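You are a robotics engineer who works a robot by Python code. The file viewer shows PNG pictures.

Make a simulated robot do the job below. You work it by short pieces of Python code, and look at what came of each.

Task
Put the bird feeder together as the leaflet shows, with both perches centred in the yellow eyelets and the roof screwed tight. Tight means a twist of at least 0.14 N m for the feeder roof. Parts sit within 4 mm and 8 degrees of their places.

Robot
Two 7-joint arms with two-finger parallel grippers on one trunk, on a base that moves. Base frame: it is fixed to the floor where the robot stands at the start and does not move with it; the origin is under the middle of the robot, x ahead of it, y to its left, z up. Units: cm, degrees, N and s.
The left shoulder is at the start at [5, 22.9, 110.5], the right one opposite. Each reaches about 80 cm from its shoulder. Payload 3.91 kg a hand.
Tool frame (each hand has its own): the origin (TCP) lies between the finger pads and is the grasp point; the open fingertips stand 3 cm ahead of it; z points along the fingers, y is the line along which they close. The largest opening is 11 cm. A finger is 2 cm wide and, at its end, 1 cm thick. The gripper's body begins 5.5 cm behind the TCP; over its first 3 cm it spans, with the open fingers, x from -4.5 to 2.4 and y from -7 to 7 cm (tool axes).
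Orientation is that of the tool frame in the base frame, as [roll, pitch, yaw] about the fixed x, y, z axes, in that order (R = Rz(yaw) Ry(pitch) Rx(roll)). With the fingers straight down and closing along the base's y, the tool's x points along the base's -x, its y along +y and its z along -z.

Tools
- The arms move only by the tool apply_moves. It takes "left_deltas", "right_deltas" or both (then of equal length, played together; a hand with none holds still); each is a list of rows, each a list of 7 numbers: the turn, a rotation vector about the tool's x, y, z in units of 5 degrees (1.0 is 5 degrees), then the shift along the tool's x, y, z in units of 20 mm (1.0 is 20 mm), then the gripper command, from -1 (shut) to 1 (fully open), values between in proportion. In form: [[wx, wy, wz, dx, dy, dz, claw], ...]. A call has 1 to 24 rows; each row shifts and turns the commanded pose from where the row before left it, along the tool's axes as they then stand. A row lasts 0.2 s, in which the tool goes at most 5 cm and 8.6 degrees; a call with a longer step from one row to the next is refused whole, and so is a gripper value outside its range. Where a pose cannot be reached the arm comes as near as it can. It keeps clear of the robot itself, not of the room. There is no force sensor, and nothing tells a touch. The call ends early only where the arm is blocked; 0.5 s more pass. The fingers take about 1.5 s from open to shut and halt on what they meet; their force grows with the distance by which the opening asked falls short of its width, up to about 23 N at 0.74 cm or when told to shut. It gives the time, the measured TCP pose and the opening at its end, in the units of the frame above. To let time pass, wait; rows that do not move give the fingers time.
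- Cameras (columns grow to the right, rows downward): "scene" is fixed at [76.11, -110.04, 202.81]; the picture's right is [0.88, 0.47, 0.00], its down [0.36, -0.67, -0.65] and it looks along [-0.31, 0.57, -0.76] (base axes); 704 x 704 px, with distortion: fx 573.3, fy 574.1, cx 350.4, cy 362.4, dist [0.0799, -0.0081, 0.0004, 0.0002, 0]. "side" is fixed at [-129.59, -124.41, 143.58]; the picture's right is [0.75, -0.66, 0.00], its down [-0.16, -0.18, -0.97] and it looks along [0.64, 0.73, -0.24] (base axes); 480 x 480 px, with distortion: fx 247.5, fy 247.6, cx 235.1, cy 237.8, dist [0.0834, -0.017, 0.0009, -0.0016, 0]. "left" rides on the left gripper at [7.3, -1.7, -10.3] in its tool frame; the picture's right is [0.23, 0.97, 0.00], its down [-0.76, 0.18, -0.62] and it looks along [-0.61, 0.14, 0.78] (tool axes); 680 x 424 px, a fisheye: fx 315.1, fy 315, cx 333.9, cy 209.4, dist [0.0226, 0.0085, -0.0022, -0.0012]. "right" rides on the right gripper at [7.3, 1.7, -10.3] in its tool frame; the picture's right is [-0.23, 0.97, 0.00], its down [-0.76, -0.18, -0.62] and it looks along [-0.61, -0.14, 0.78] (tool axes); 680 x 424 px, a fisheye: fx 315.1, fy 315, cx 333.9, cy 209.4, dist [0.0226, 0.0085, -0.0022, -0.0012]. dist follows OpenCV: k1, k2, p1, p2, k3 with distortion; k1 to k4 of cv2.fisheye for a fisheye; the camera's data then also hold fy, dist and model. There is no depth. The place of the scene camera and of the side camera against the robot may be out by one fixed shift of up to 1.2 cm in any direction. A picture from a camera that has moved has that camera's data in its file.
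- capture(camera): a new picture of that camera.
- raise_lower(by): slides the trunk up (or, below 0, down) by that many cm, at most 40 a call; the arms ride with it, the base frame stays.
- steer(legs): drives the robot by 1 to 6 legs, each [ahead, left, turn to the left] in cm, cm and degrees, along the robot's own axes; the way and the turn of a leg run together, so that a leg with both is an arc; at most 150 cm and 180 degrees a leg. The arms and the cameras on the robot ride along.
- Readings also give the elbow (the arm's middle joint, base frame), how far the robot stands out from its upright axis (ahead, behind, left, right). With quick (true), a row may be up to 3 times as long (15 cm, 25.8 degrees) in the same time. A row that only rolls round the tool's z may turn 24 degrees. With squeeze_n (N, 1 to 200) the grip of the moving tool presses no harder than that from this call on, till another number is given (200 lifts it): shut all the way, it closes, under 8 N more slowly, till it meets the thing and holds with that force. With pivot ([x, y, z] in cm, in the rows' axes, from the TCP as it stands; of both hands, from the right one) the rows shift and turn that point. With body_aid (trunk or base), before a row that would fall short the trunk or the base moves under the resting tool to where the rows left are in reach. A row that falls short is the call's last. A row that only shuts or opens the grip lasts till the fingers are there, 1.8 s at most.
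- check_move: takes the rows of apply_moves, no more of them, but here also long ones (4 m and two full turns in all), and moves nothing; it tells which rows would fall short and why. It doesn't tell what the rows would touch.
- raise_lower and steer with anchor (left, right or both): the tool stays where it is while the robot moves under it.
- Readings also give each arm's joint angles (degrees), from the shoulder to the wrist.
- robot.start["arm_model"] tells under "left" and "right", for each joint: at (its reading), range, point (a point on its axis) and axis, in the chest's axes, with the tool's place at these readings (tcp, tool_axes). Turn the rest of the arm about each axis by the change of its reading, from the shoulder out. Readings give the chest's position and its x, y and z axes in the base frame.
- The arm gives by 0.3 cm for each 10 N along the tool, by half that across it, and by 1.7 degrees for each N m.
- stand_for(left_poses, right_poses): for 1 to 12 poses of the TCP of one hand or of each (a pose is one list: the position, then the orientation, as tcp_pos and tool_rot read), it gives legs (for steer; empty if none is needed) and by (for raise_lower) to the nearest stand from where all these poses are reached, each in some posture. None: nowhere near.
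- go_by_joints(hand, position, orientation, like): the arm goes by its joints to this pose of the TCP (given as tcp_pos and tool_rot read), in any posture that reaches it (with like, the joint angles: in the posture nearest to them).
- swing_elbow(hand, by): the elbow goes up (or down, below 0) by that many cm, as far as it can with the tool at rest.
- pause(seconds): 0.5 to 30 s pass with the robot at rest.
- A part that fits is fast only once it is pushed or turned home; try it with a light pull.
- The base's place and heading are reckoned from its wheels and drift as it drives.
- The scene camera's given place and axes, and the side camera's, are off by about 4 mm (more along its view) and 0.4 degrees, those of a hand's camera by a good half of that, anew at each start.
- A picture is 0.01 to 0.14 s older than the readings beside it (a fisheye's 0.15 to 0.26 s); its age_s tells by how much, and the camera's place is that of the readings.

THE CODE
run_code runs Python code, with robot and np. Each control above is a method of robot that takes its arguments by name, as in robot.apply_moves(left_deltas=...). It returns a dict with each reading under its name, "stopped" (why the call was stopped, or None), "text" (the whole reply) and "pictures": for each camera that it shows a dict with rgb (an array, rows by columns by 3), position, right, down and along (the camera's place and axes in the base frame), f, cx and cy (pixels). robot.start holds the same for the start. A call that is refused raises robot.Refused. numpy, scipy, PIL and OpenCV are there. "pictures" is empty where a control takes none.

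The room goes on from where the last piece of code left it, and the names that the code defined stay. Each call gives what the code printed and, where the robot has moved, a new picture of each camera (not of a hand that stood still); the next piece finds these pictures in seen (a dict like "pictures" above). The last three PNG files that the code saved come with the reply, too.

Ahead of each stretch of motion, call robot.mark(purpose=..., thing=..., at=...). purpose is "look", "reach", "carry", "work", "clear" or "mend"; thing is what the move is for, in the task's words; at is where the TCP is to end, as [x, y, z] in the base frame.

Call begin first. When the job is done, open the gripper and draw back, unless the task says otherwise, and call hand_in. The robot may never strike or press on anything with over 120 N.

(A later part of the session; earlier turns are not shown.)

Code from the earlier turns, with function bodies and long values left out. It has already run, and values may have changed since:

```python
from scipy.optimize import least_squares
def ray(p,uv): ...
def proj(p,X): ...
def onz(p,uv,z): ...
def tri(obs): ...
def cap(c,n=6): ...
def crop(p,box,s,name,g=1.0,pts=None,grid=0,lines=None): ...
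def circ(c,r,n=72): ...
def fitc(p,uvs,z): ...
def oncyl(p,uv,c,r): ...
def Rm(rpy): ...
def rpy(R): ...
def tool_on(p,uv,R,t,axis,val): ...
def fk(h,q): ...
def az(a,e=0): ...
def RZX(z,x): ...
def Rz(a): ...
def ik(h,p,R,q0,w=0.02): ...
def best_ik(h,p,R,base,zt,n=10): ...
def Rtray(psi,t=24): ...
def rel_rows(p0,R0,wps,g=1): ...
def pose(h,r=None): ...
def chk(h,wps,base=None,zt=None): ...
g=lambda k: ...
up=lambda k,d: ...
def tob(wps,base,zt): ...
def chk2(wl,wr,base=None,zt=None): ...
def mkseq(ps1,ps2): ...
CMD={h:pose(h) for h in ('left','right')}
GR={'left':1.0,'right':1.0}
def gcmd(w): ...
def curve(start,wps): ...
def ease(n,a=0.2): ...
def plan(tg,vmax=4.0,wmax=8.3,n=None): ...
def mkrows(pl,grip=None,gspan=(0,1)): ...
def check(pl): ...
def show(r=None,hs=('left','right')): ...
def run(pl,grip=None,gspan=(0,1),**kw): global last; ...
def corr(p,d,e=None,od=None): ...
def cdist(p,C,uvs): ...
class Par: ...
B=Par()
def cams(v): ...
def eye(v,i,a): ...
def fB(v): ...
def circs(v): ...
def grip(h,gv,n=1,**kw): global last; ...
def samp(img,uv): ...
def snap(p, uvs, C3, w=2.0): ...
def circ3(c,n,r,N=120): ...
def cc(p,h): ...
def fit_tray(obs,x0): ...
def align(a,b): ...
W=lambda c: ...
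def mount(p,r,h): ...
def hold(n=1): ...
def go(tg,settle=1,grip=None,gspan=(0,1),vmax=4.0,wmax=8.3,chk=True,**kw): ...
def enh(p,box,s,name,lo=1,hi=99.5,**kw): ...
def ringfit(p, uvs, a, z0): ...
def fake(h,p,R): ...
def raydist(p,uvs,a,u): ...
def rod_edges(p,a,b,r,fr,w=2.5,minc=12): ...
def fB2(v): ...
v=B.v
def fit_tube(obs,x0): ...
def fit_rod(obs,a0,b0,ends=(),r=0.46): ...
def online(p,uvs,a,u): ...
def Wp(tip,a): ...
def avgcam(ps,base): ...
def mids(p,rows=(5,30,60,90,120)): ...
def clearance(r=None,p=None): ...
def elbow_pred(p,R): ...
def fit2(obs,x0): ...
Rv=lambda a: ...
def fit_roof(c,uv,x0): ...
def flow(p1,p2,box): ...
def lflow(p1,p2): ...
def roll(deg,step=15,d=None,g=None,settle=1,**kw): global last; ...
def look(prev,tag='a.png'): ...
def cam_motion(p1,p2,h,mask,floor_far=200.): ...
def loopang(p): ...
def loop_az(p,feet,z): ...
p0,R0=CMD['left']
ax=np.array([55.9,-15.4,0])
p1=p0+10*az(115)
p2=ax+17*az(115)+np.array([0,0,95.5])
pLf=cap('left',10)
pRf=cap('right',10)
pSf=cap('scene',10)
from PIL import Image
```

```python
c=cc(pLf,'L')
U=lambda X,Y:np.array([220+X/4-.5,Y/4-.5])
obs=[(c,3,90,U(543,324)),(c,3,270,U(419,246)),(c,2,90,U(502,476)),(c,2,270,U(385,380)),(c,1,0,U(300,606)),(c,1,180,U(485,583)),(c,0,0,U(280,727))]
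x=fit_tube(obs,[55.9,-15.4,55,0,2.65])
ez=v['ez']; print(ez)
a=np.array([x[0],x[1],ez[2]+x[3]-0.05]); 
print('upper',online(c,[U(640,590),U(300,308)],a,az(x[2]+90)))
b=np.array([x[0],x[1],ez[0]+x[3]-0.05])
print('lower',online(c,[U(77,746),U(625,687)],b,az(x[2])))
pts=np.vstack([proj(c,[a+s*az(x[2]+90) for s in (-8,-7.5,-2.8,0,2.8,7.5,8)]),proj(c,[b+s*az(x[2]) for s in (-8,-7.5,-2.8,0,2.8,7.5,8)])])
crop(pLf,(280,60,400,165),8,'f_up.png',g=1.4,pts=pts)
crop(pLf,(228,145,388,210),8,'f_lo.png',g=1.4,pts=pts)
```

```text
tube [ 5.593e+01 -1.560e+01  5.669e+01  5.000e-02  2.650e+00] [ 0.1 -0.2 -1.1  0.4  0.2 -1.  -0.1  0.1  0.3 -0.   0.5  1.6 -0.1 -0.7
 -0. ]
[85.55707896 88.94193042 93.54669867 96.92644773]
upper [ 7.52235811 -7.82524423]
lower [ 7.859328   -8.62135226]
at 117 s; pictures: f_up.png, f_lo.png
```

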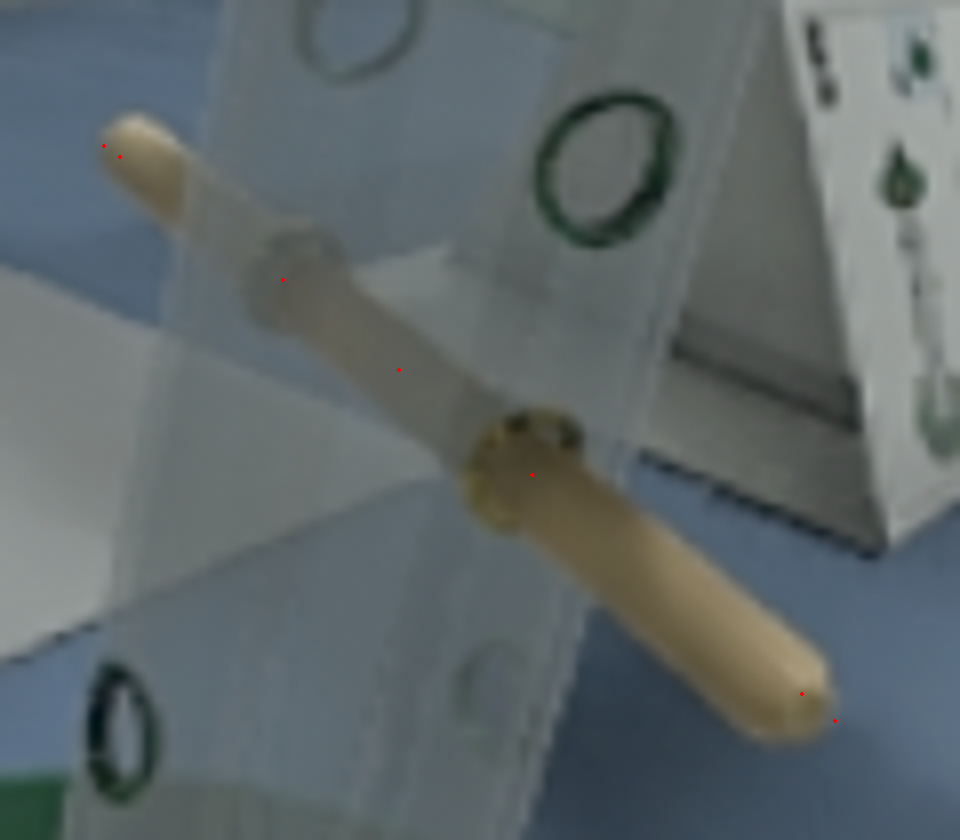

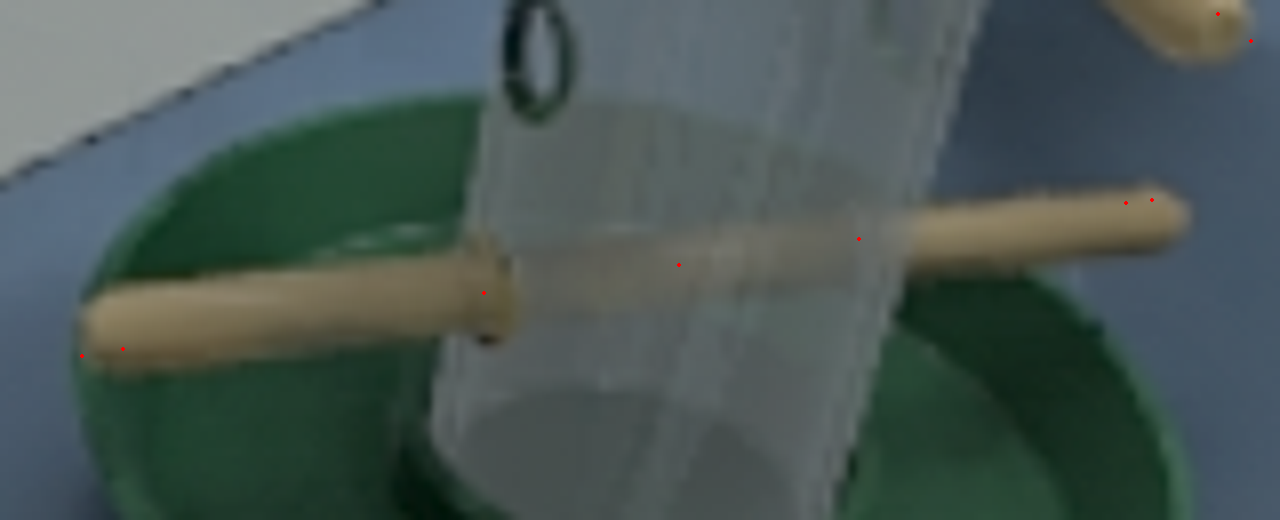

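```python
pL2=cap('left',24); pS2=cap('scene',24)
enh(pL2,(232,165,302,200),16,'lo_a.png',grid=5,g=1.1)
enh(pL2,(322,155,392,190),16,'lo_b.png',grid=5,g=1.1)
enh(pS2,(420,355,490,405),16,'lo_s.png',grid=5,g=1.2)
print(c['position'])
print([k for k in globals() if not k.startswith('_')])
```

```text
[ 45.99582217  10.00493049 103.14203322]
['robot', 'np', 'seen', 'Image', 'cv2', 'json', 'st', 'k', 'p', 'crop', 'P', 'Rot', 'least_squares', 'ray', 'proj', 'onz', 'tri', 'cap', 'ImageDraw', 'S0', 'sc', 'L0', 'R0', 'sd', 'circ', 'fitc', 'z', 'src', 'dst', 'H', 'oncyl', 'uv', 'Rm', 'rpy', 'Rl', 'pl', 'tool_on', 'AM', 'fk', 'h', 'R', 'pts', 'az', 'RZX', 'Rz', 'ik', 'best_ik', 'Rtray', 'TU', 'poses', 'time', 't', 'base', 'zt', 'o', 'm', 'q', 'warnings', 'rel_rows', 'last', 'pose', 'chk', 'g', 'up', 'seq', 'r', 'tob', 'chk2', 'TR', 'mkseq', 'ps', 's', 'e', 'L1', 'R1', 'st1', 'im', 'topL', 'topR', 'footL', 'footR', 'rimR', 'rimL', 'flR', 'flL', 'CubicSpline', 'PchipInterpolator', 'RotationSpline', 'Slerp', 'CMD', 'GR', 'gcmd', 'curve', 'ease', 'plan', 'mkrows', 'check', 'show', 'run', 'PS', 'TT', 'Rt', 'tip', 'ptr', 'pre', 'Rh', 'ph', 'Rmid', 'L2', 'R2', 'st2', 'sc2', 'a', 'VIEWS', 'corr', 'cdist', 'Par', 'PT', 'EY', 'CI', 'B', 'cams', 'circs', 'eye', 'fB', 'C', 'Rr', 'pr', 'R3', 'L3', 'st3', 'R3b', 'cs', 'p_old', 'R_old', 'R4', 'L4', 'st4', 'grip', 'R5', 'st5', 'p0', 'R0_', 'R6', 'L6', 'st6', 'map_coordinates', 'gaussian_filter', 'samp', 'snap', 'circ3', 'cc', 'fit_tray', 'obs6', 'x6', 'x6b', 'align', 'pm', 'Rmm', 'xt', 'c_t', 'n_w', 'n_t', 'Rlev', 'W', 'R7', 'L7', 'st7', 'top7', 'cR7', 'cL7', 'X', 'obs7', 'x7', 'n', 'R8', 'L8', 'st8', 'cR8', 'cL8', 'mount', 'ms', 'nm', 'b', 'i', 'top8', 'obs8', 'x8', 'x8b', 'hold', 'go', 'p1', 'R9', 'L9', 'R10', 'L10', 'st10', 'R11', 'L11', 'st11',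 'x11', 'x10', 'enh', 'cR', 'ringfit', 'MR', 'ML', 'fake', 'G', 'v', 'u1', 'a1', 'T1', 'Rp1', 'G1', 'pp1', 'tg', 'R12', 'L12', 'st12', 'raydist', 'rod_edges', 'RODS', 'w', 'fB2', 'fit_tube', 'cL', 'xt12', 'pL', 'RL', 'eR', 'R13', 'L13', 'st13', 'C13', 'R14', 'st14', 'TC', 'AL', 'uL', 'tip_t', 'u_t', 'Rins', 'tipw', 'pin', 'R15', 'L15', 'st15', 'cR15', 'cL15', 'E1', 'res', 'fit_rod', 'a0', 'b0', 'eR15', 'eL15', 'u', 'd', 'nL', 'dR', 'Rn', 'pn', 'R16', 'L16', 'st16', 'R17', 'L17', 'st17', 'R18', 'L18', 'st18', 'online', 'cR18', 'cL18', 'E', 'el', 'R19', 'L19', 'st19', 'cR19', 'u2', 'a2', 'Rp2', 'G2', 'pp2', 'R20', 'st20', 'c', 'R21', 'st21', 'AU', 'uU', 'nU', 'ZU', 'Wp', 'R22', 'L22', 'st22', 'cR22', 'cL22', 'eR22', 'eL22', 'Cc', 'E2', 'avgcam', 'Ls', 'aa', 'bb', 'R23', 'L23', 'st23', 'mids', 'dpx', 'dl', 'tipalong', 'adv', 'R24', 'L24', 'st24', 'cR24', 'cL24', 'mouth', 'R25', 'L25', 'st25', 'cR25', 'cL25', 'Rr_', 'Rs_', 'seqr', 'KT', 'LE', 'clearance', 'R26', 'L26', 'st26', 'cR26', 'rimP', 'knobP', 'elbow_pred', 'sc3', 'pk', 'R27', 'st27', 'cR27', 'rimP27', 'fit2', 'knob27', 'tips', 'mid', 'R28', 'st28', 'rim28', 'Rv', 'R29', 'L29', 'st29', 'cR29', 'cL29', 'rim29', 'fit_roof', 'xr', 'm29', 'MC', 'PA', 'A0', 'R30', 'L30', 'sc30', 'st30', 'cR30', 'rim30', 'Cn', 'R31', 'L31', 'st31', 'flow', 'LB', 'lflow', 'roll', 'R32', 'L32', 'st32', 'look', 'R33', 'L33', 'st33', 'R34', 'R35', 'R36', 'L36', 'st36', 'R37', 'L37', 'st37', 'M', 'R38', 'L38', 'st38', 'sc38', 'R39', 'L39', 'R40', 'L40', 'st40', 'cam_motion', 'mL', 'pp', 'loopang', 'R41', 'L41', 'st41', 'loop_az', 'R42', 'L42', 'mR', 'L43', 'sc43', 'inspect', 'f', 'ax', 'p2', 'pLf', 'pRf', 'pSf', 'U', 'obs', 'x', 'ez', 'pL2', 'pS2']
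at 117 s; pictures: lo_a.png, lo_b.png, lo_s.png
```

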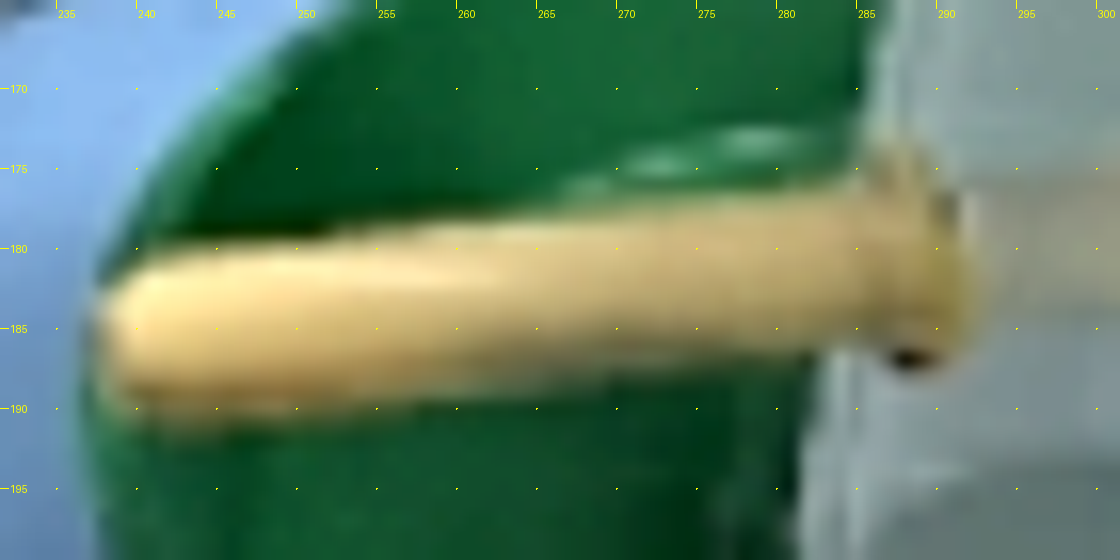

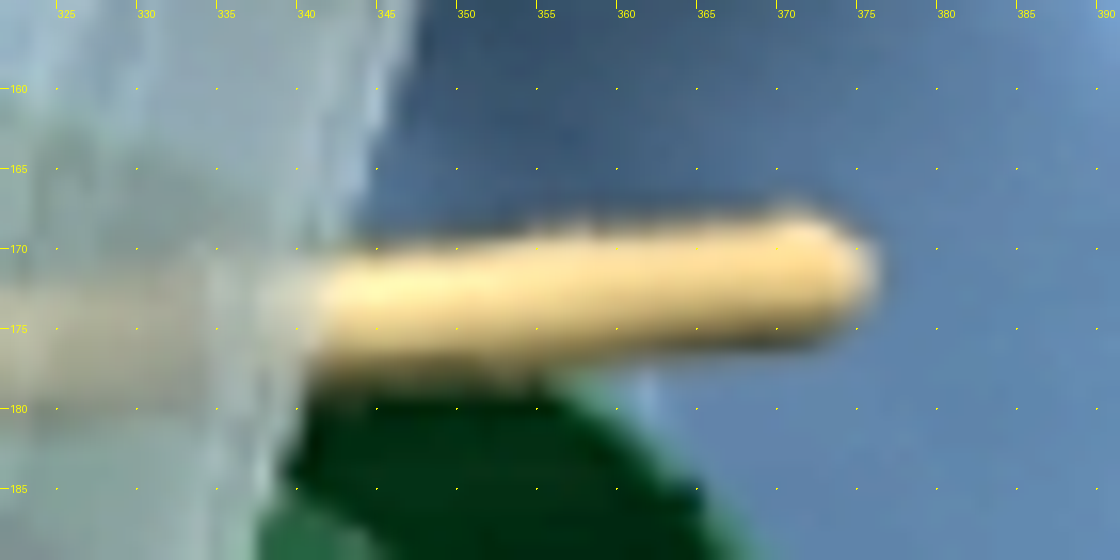

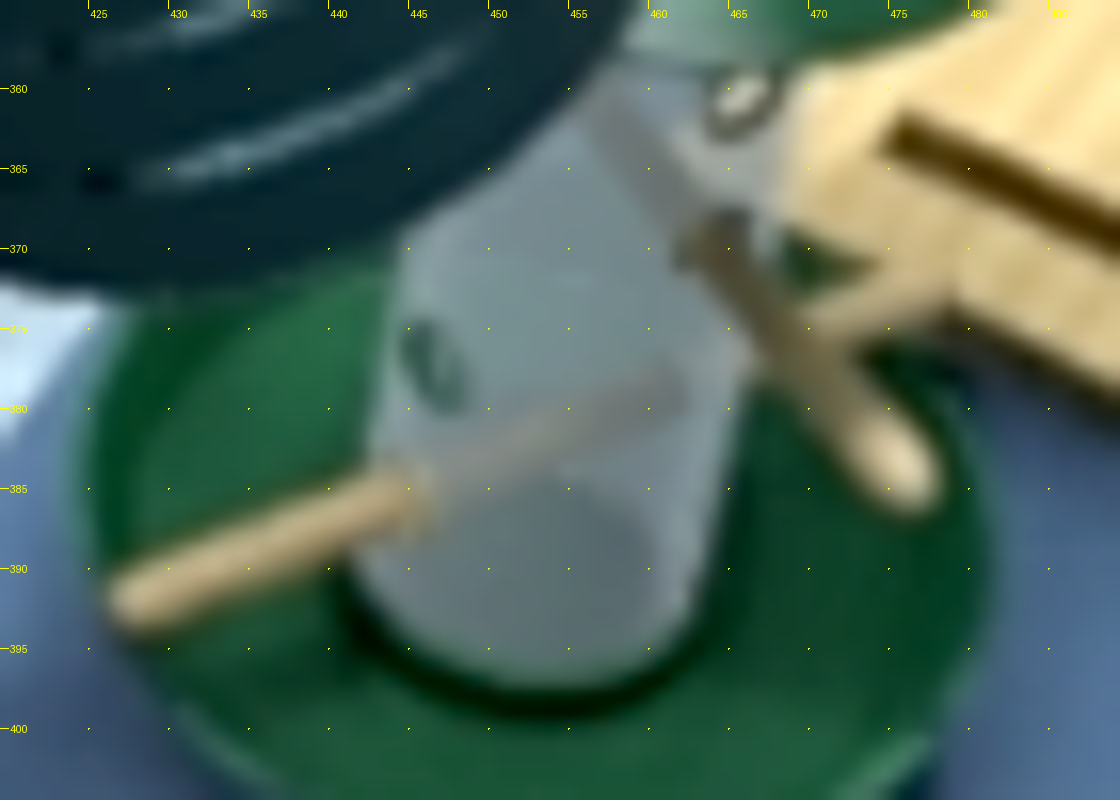

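```python
c=cc(pL2,'L')
from scipy.ndimage import map_coordinates as mc
img=pL2['rgb'].astype(float)
# perch-ness
Y=img[...,0]-0.5*(img[...,1]*0.6+img[...,2]*1.4)
def edges_col(u,v0,v1):
    vs=np.arange(v0,v1,0.1); y=mc(img[...,0],[vs,np.full_like(vs,u)],order=3)
    y2=mc(Y,[vs,np.full_like(vs,u)],order=3)
    gdr=np.gradient(y2,vs); return vs[np.argmax(gdr)],vs[np.argmin(gdr)]
Ed=[]
for u_ in list(range(245,282,4))+list(range(345,371,3)):
    vc=np.interp(u_,[245,275,345,370],[185.2,182,174,171.8]); e_=edges_col(u_,vc-8,vc+8); Ed.append((u_,*e_)); print(u_,np.round(e_,1),round(np.mean(e_),2),round(e_[1]-e_[0],1))
enh(pL2,(270,20,400,240),5,'tube.png',grid=10,g=1.0)
```

```text
245 [180.1 191.2] 185.65 11.1
249 [179.7 190.6] 185.12 10.9
253 [178.7 190.1] 184.45 11.4
257 [178.6 189.5] 184.07 10.9
261 [178.4 188.8] 183.59 10.4
265 [178.4 187.7] 183.02 9.3
269 [177.6 187.5] 182.59 9.9
273 [177.4 187.7] 182.56 10.3
277 [176.9 185.7] 181.27 8.8
281 [176.5 186.5] 181.51 10.0
345 [170.1 179.1] 174.6 9.0
348 [169.8 177.2] 173.54 7.4
351 [169.7 177.8] 173.72 8.1
354 [169.5 178.3] 173.91 8.8
357 [169.  176.9] 172.99 7.9
360 [169.  177.6] 173.28 8.6
363 [168.9 177.1] 173.02 8.2
366 [168.5 176.3] 172.35 7.8
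369 [168.1 175.9] 171.99 7.8
at 117 s; pictures: tube.png
```

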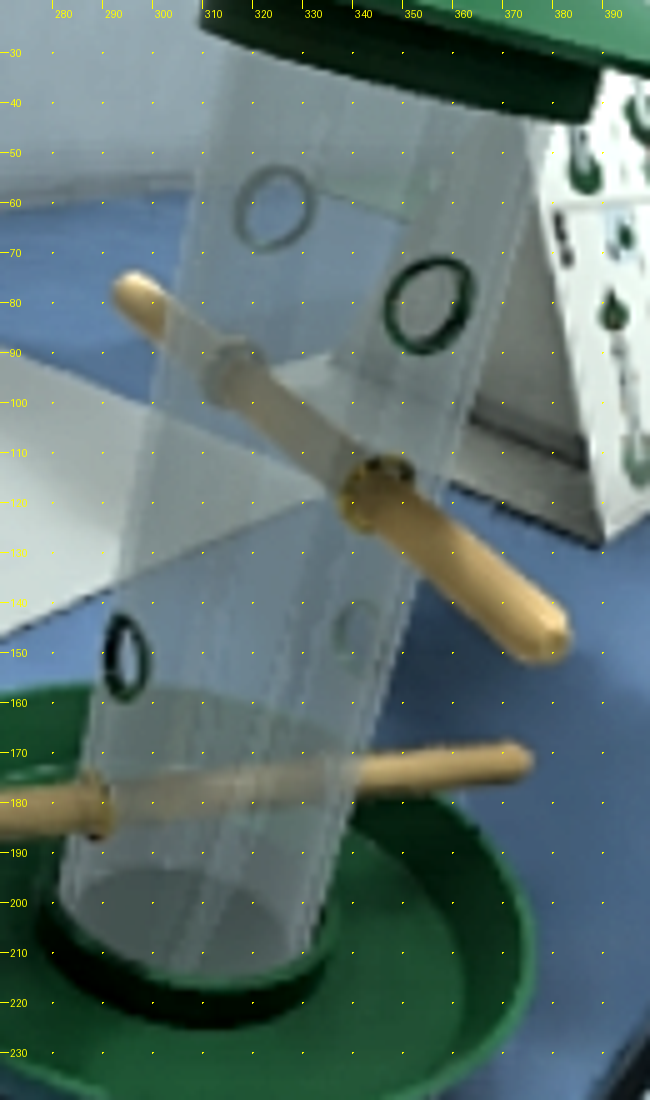

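```python
zup=np.array([0,0,1.])
TE=np.vstack([rod_edges(c,[x[0],x[1],83.5],[x[0],x[1],84.6],2.8,np.linspace(0,1,4),w=2.5,minc=10),rod_edges(c,[x[0],x[1],86.5],[x[0],x[1],91],2.8,np.linspace(0,1,12),w=2.5,minc=10),rod_edges(c,[x[0],x[1],95],[x[0],x[1],99],2.8,np.linspace(0,1,8),w=2.5,minc=10)])
dd=raydist(c,TE,[x[0],x[1],85],zup)
for uv_,d_ in zip(TE,dd): print(np.round(uv_,1),round(d_,2),end=' | ')
print()
print('lateral mid',(np.median(dd[dd>0])+np.median(dd[dd<0]))/2,'r',(np.median(dd[dd>0])-np.median(dd[dd<0]))/2)
def perch_fit(c,E,tips,z0,a0,axis,rface=0.3):
    def model(q):
        u=az(q[0]); n=az(q[0]+90); a=np.array([axis[0],axis[1],z0])+q[1]*n; return a,u,n
    def f(q):
        a,u,n=model(q); return np.abs(raydist(c,E,a,u))-q[2]
    r=least_squares(f,[a0,0,.5],loss='soft_l1',f_scale=.03); a,u,n=model(r.x)
    s=online(c,tips,a,u); out=[]
    for si,uv in zip(s,tips):
        d=ray(c,uv)[0]; cot=abs(d@u)/np.sqrt(1-(d@u)**2); out.append(si-np.sign(si)*rface*cot)
    return np.round(r.x,2),np.round(s,2),np.round(out,2),'centre',round(np.mean(out),2),'len',round(abs(out[0]-out[1]),2)
EL=np.array([[u_,e] for u_,e0,e1 in Ed for e in (e0,e1)])
for z0 in (85.3,85.45,85.6,85.75):
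    print(z0,perch_fit(c,EL,np.array([[237.6,186.3],[376.2,171.5]]),z0,55,x[:2]))
```

```text
[282.9 187.6] 2.83 | [334.5 199.2] -2.81 | [335.3 196.6] -2.82 | [336.2 193.9] -2.83 | [336.9 191.1] -2.82 | [287.2 164. ] 2.8 | [341.6 176.4] -2.86 | [287.4 160.5] 2.83 | [290.3 153.8] 2.66 | [344.3 166.3] -2.84 | [290.4 150.1] 2.72 | [345.3 162.8] -2.84 | [290.7 146.5] 2.75 | [346.4 159.4] -2.84 | [291.8 142.9] 2.71 | [347.4 155.8] -2.84 | [348.5 152.3] -2.84 | [292.2 135.4] 2.8 | [349.6 148.7] -2.85 | [293.3 131.7] 2.76 | [350.9 145.1] -2.87 | [293.6 127.8] 2.8 | [351.7 141.3] -2.85 | [294.7 124. ] 2.76 | [352.8 137.5] -2.84 | [302.4  84. ] 2.77 | [364.5  98.8] -2.88 | [301.4  77.6] 2.96 | [373.4  69. ] -2.89 | [376.8  56.5] -2.86 | 
lateral mid -0.035668597365790644 r 2.8066225082020626
85.3 (array([53.57, -0.29,  0.49]), array([ 7.8, -8.7]), array([ 7.73, -8.46]), 'centre', np.float64(-0.37), 'len', np.float64(16.19))
85.45 (array([53.57, -0.09,  0.48]), array([ 7.86, -8.5 ]), array([ 7.79, -8.26]), 'centre', np.float64(-0.24), 'len', np.float64(16.05))
85.6 (array([53.57,  0.1 ,  0.48]), array([ 7.91, -8.31]), array([ 7.84, -8.07]), 'centre', np.float64(-0.11), 'len', np.float64(15.91))
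85.75 (array([53.57,  0.3 ,  0.48]), array([ 7.97, -8.11]), array([ 7.9 , -7.87]), 'centre', np.float64(0.02), 'len', np.float64(15.77))
at 117 s; pictures: none, as the robot has not moved
```

```python
a=np.array([x[0],x[1],93.52])
EU=np.vstack([rod_edges(c,a+3.8*az(146),a+7*az(146),.48,np.linspace(0,1,8),w=3,minc=8),rod_edges(c,a-6.2*az(146),a-7.3*az(146),.48,np.linspace(0,1,3),w=3,minc=8),rod_edges(c,a-1.8*az(146),a+1.8*az(146),.48,np.linspace(0,1,6),w=3,minc=4)])
for z0 in (93.4,93.5,93.6):
    print(z0,perch_fit(c,EU,np.array([[383.2,149.3],[292.8,75.6]]),z0,146,x[:2],rface=0.3))
crop(pL2,(280,60,400,165),8,'f_up.png',g=1.4,pts=np.vstack([EU,[[383.2,149.3],[292.8,75.6]]]))
# scene camera: relative measure along the lower perch
s=pS2
print([k for k in B.v])
TEs=np.array([[442.2,382.0],[443.3,376],[464.9,381.5],[463.6,388]])
def ft(q): return np.r_[np.abs(raydist(s,TEs,[q[0],q[1],85],zup))-2.8, proj(s,np.array([q[0],q[1],85.55])+2.8*az(235))[0]-np.array([444.7,385.6]), proj(s,np.array([q[0],q[1],93.55])+2.8*az(325))[0]-np.array([464.0,369.8])]
r=least_squares(lambda q:ft(q)*np.r_[4,4,4,4,1,1,1,1],[55.9,-15.5]); print(r.x,np.round(r.fun,2))
print('lower (scene)',online(s,[[479.3,372.0],[426.3,392.4]],np.array([*r.x,85.52]),az(54)))
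print('upper (scene)',online(s,[[477.3,386.0]],np.array([*r.x,93.52]),az(145)))
```

```text
93.4 (array([144.47,   0.27,   0.49]), array([ 7.88, -9.26]), array([ 7.64, -8.73]), 'centre', np.float64(-0.55), 'len', np.float64(16.37))
93.5 (array([1.4447e+02, 1.1000e-01, 4.9000e-01]), array([ 8.04, -8.93]), array([ 7.79, -8.4 ]), 'centre', np.float64(-0.3), 'len', np.float64(16.19))
93.6 (array([ 1.4447e+02, -4.0000e-02,  4.8000e-01]), array([ 8.19, -8.6 ]), array([ 7.95, -8.07]), 'centre', np.float64(-0.06), 'len', np.float64(16.01))
['cL', 'cR', 'od', 'e_L0', 'e_R0', 'e_L1', 'e_R1', 'e_L2', 'e_R2', 'matA', 'matB', 'board', 'leaf', 'tube', 'ez', 'top', 'trA', 'trB', 'rim', 'fl', 'col', 'e_R3', 'trC', 'e_R4', 'e_R6', 'e_R8', 'e_L8', 'p1a', 'p1b', 'p2a', 'p2b', 'e_R12', 'e_L12', 'rp']
[ 55.47616337 -14.99811391] [ 0.13  0.2  -0.03  0.24 -0.35  0.13  0.21 -0.14]
lower (scene) [ 7.95591918 -8.13595911]
upper (scene) [-8.44900611]
at 117 s; pictures: f_up.png
```

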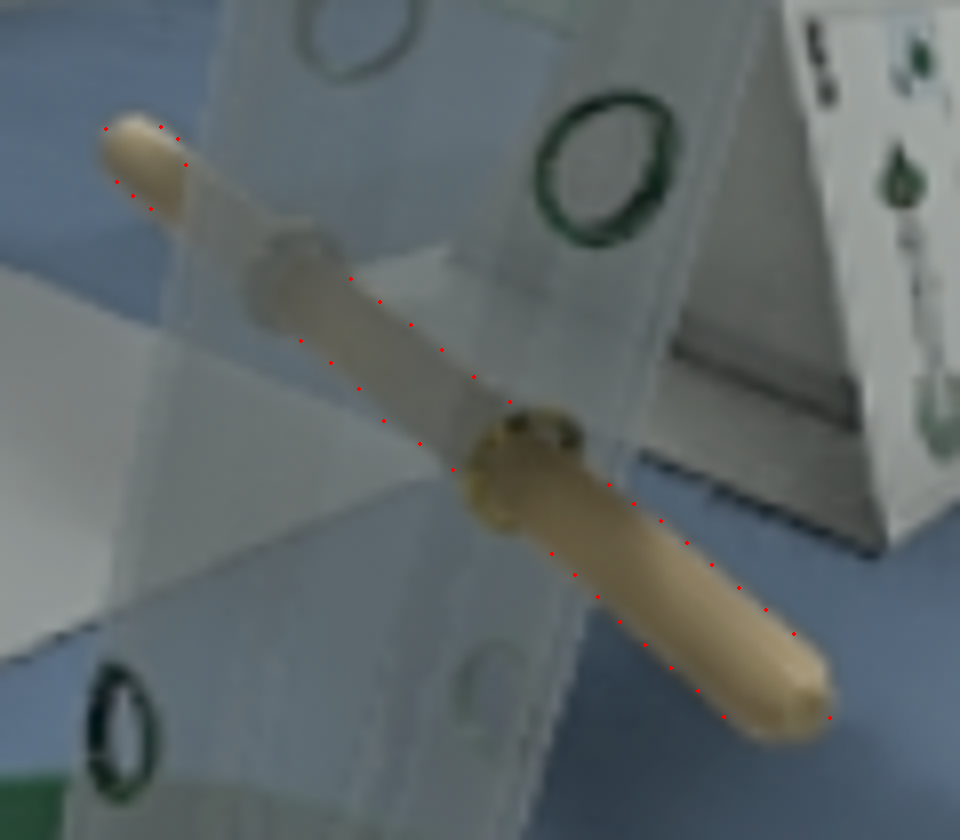

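Request:
hand_in()

```text
Handed in.
```

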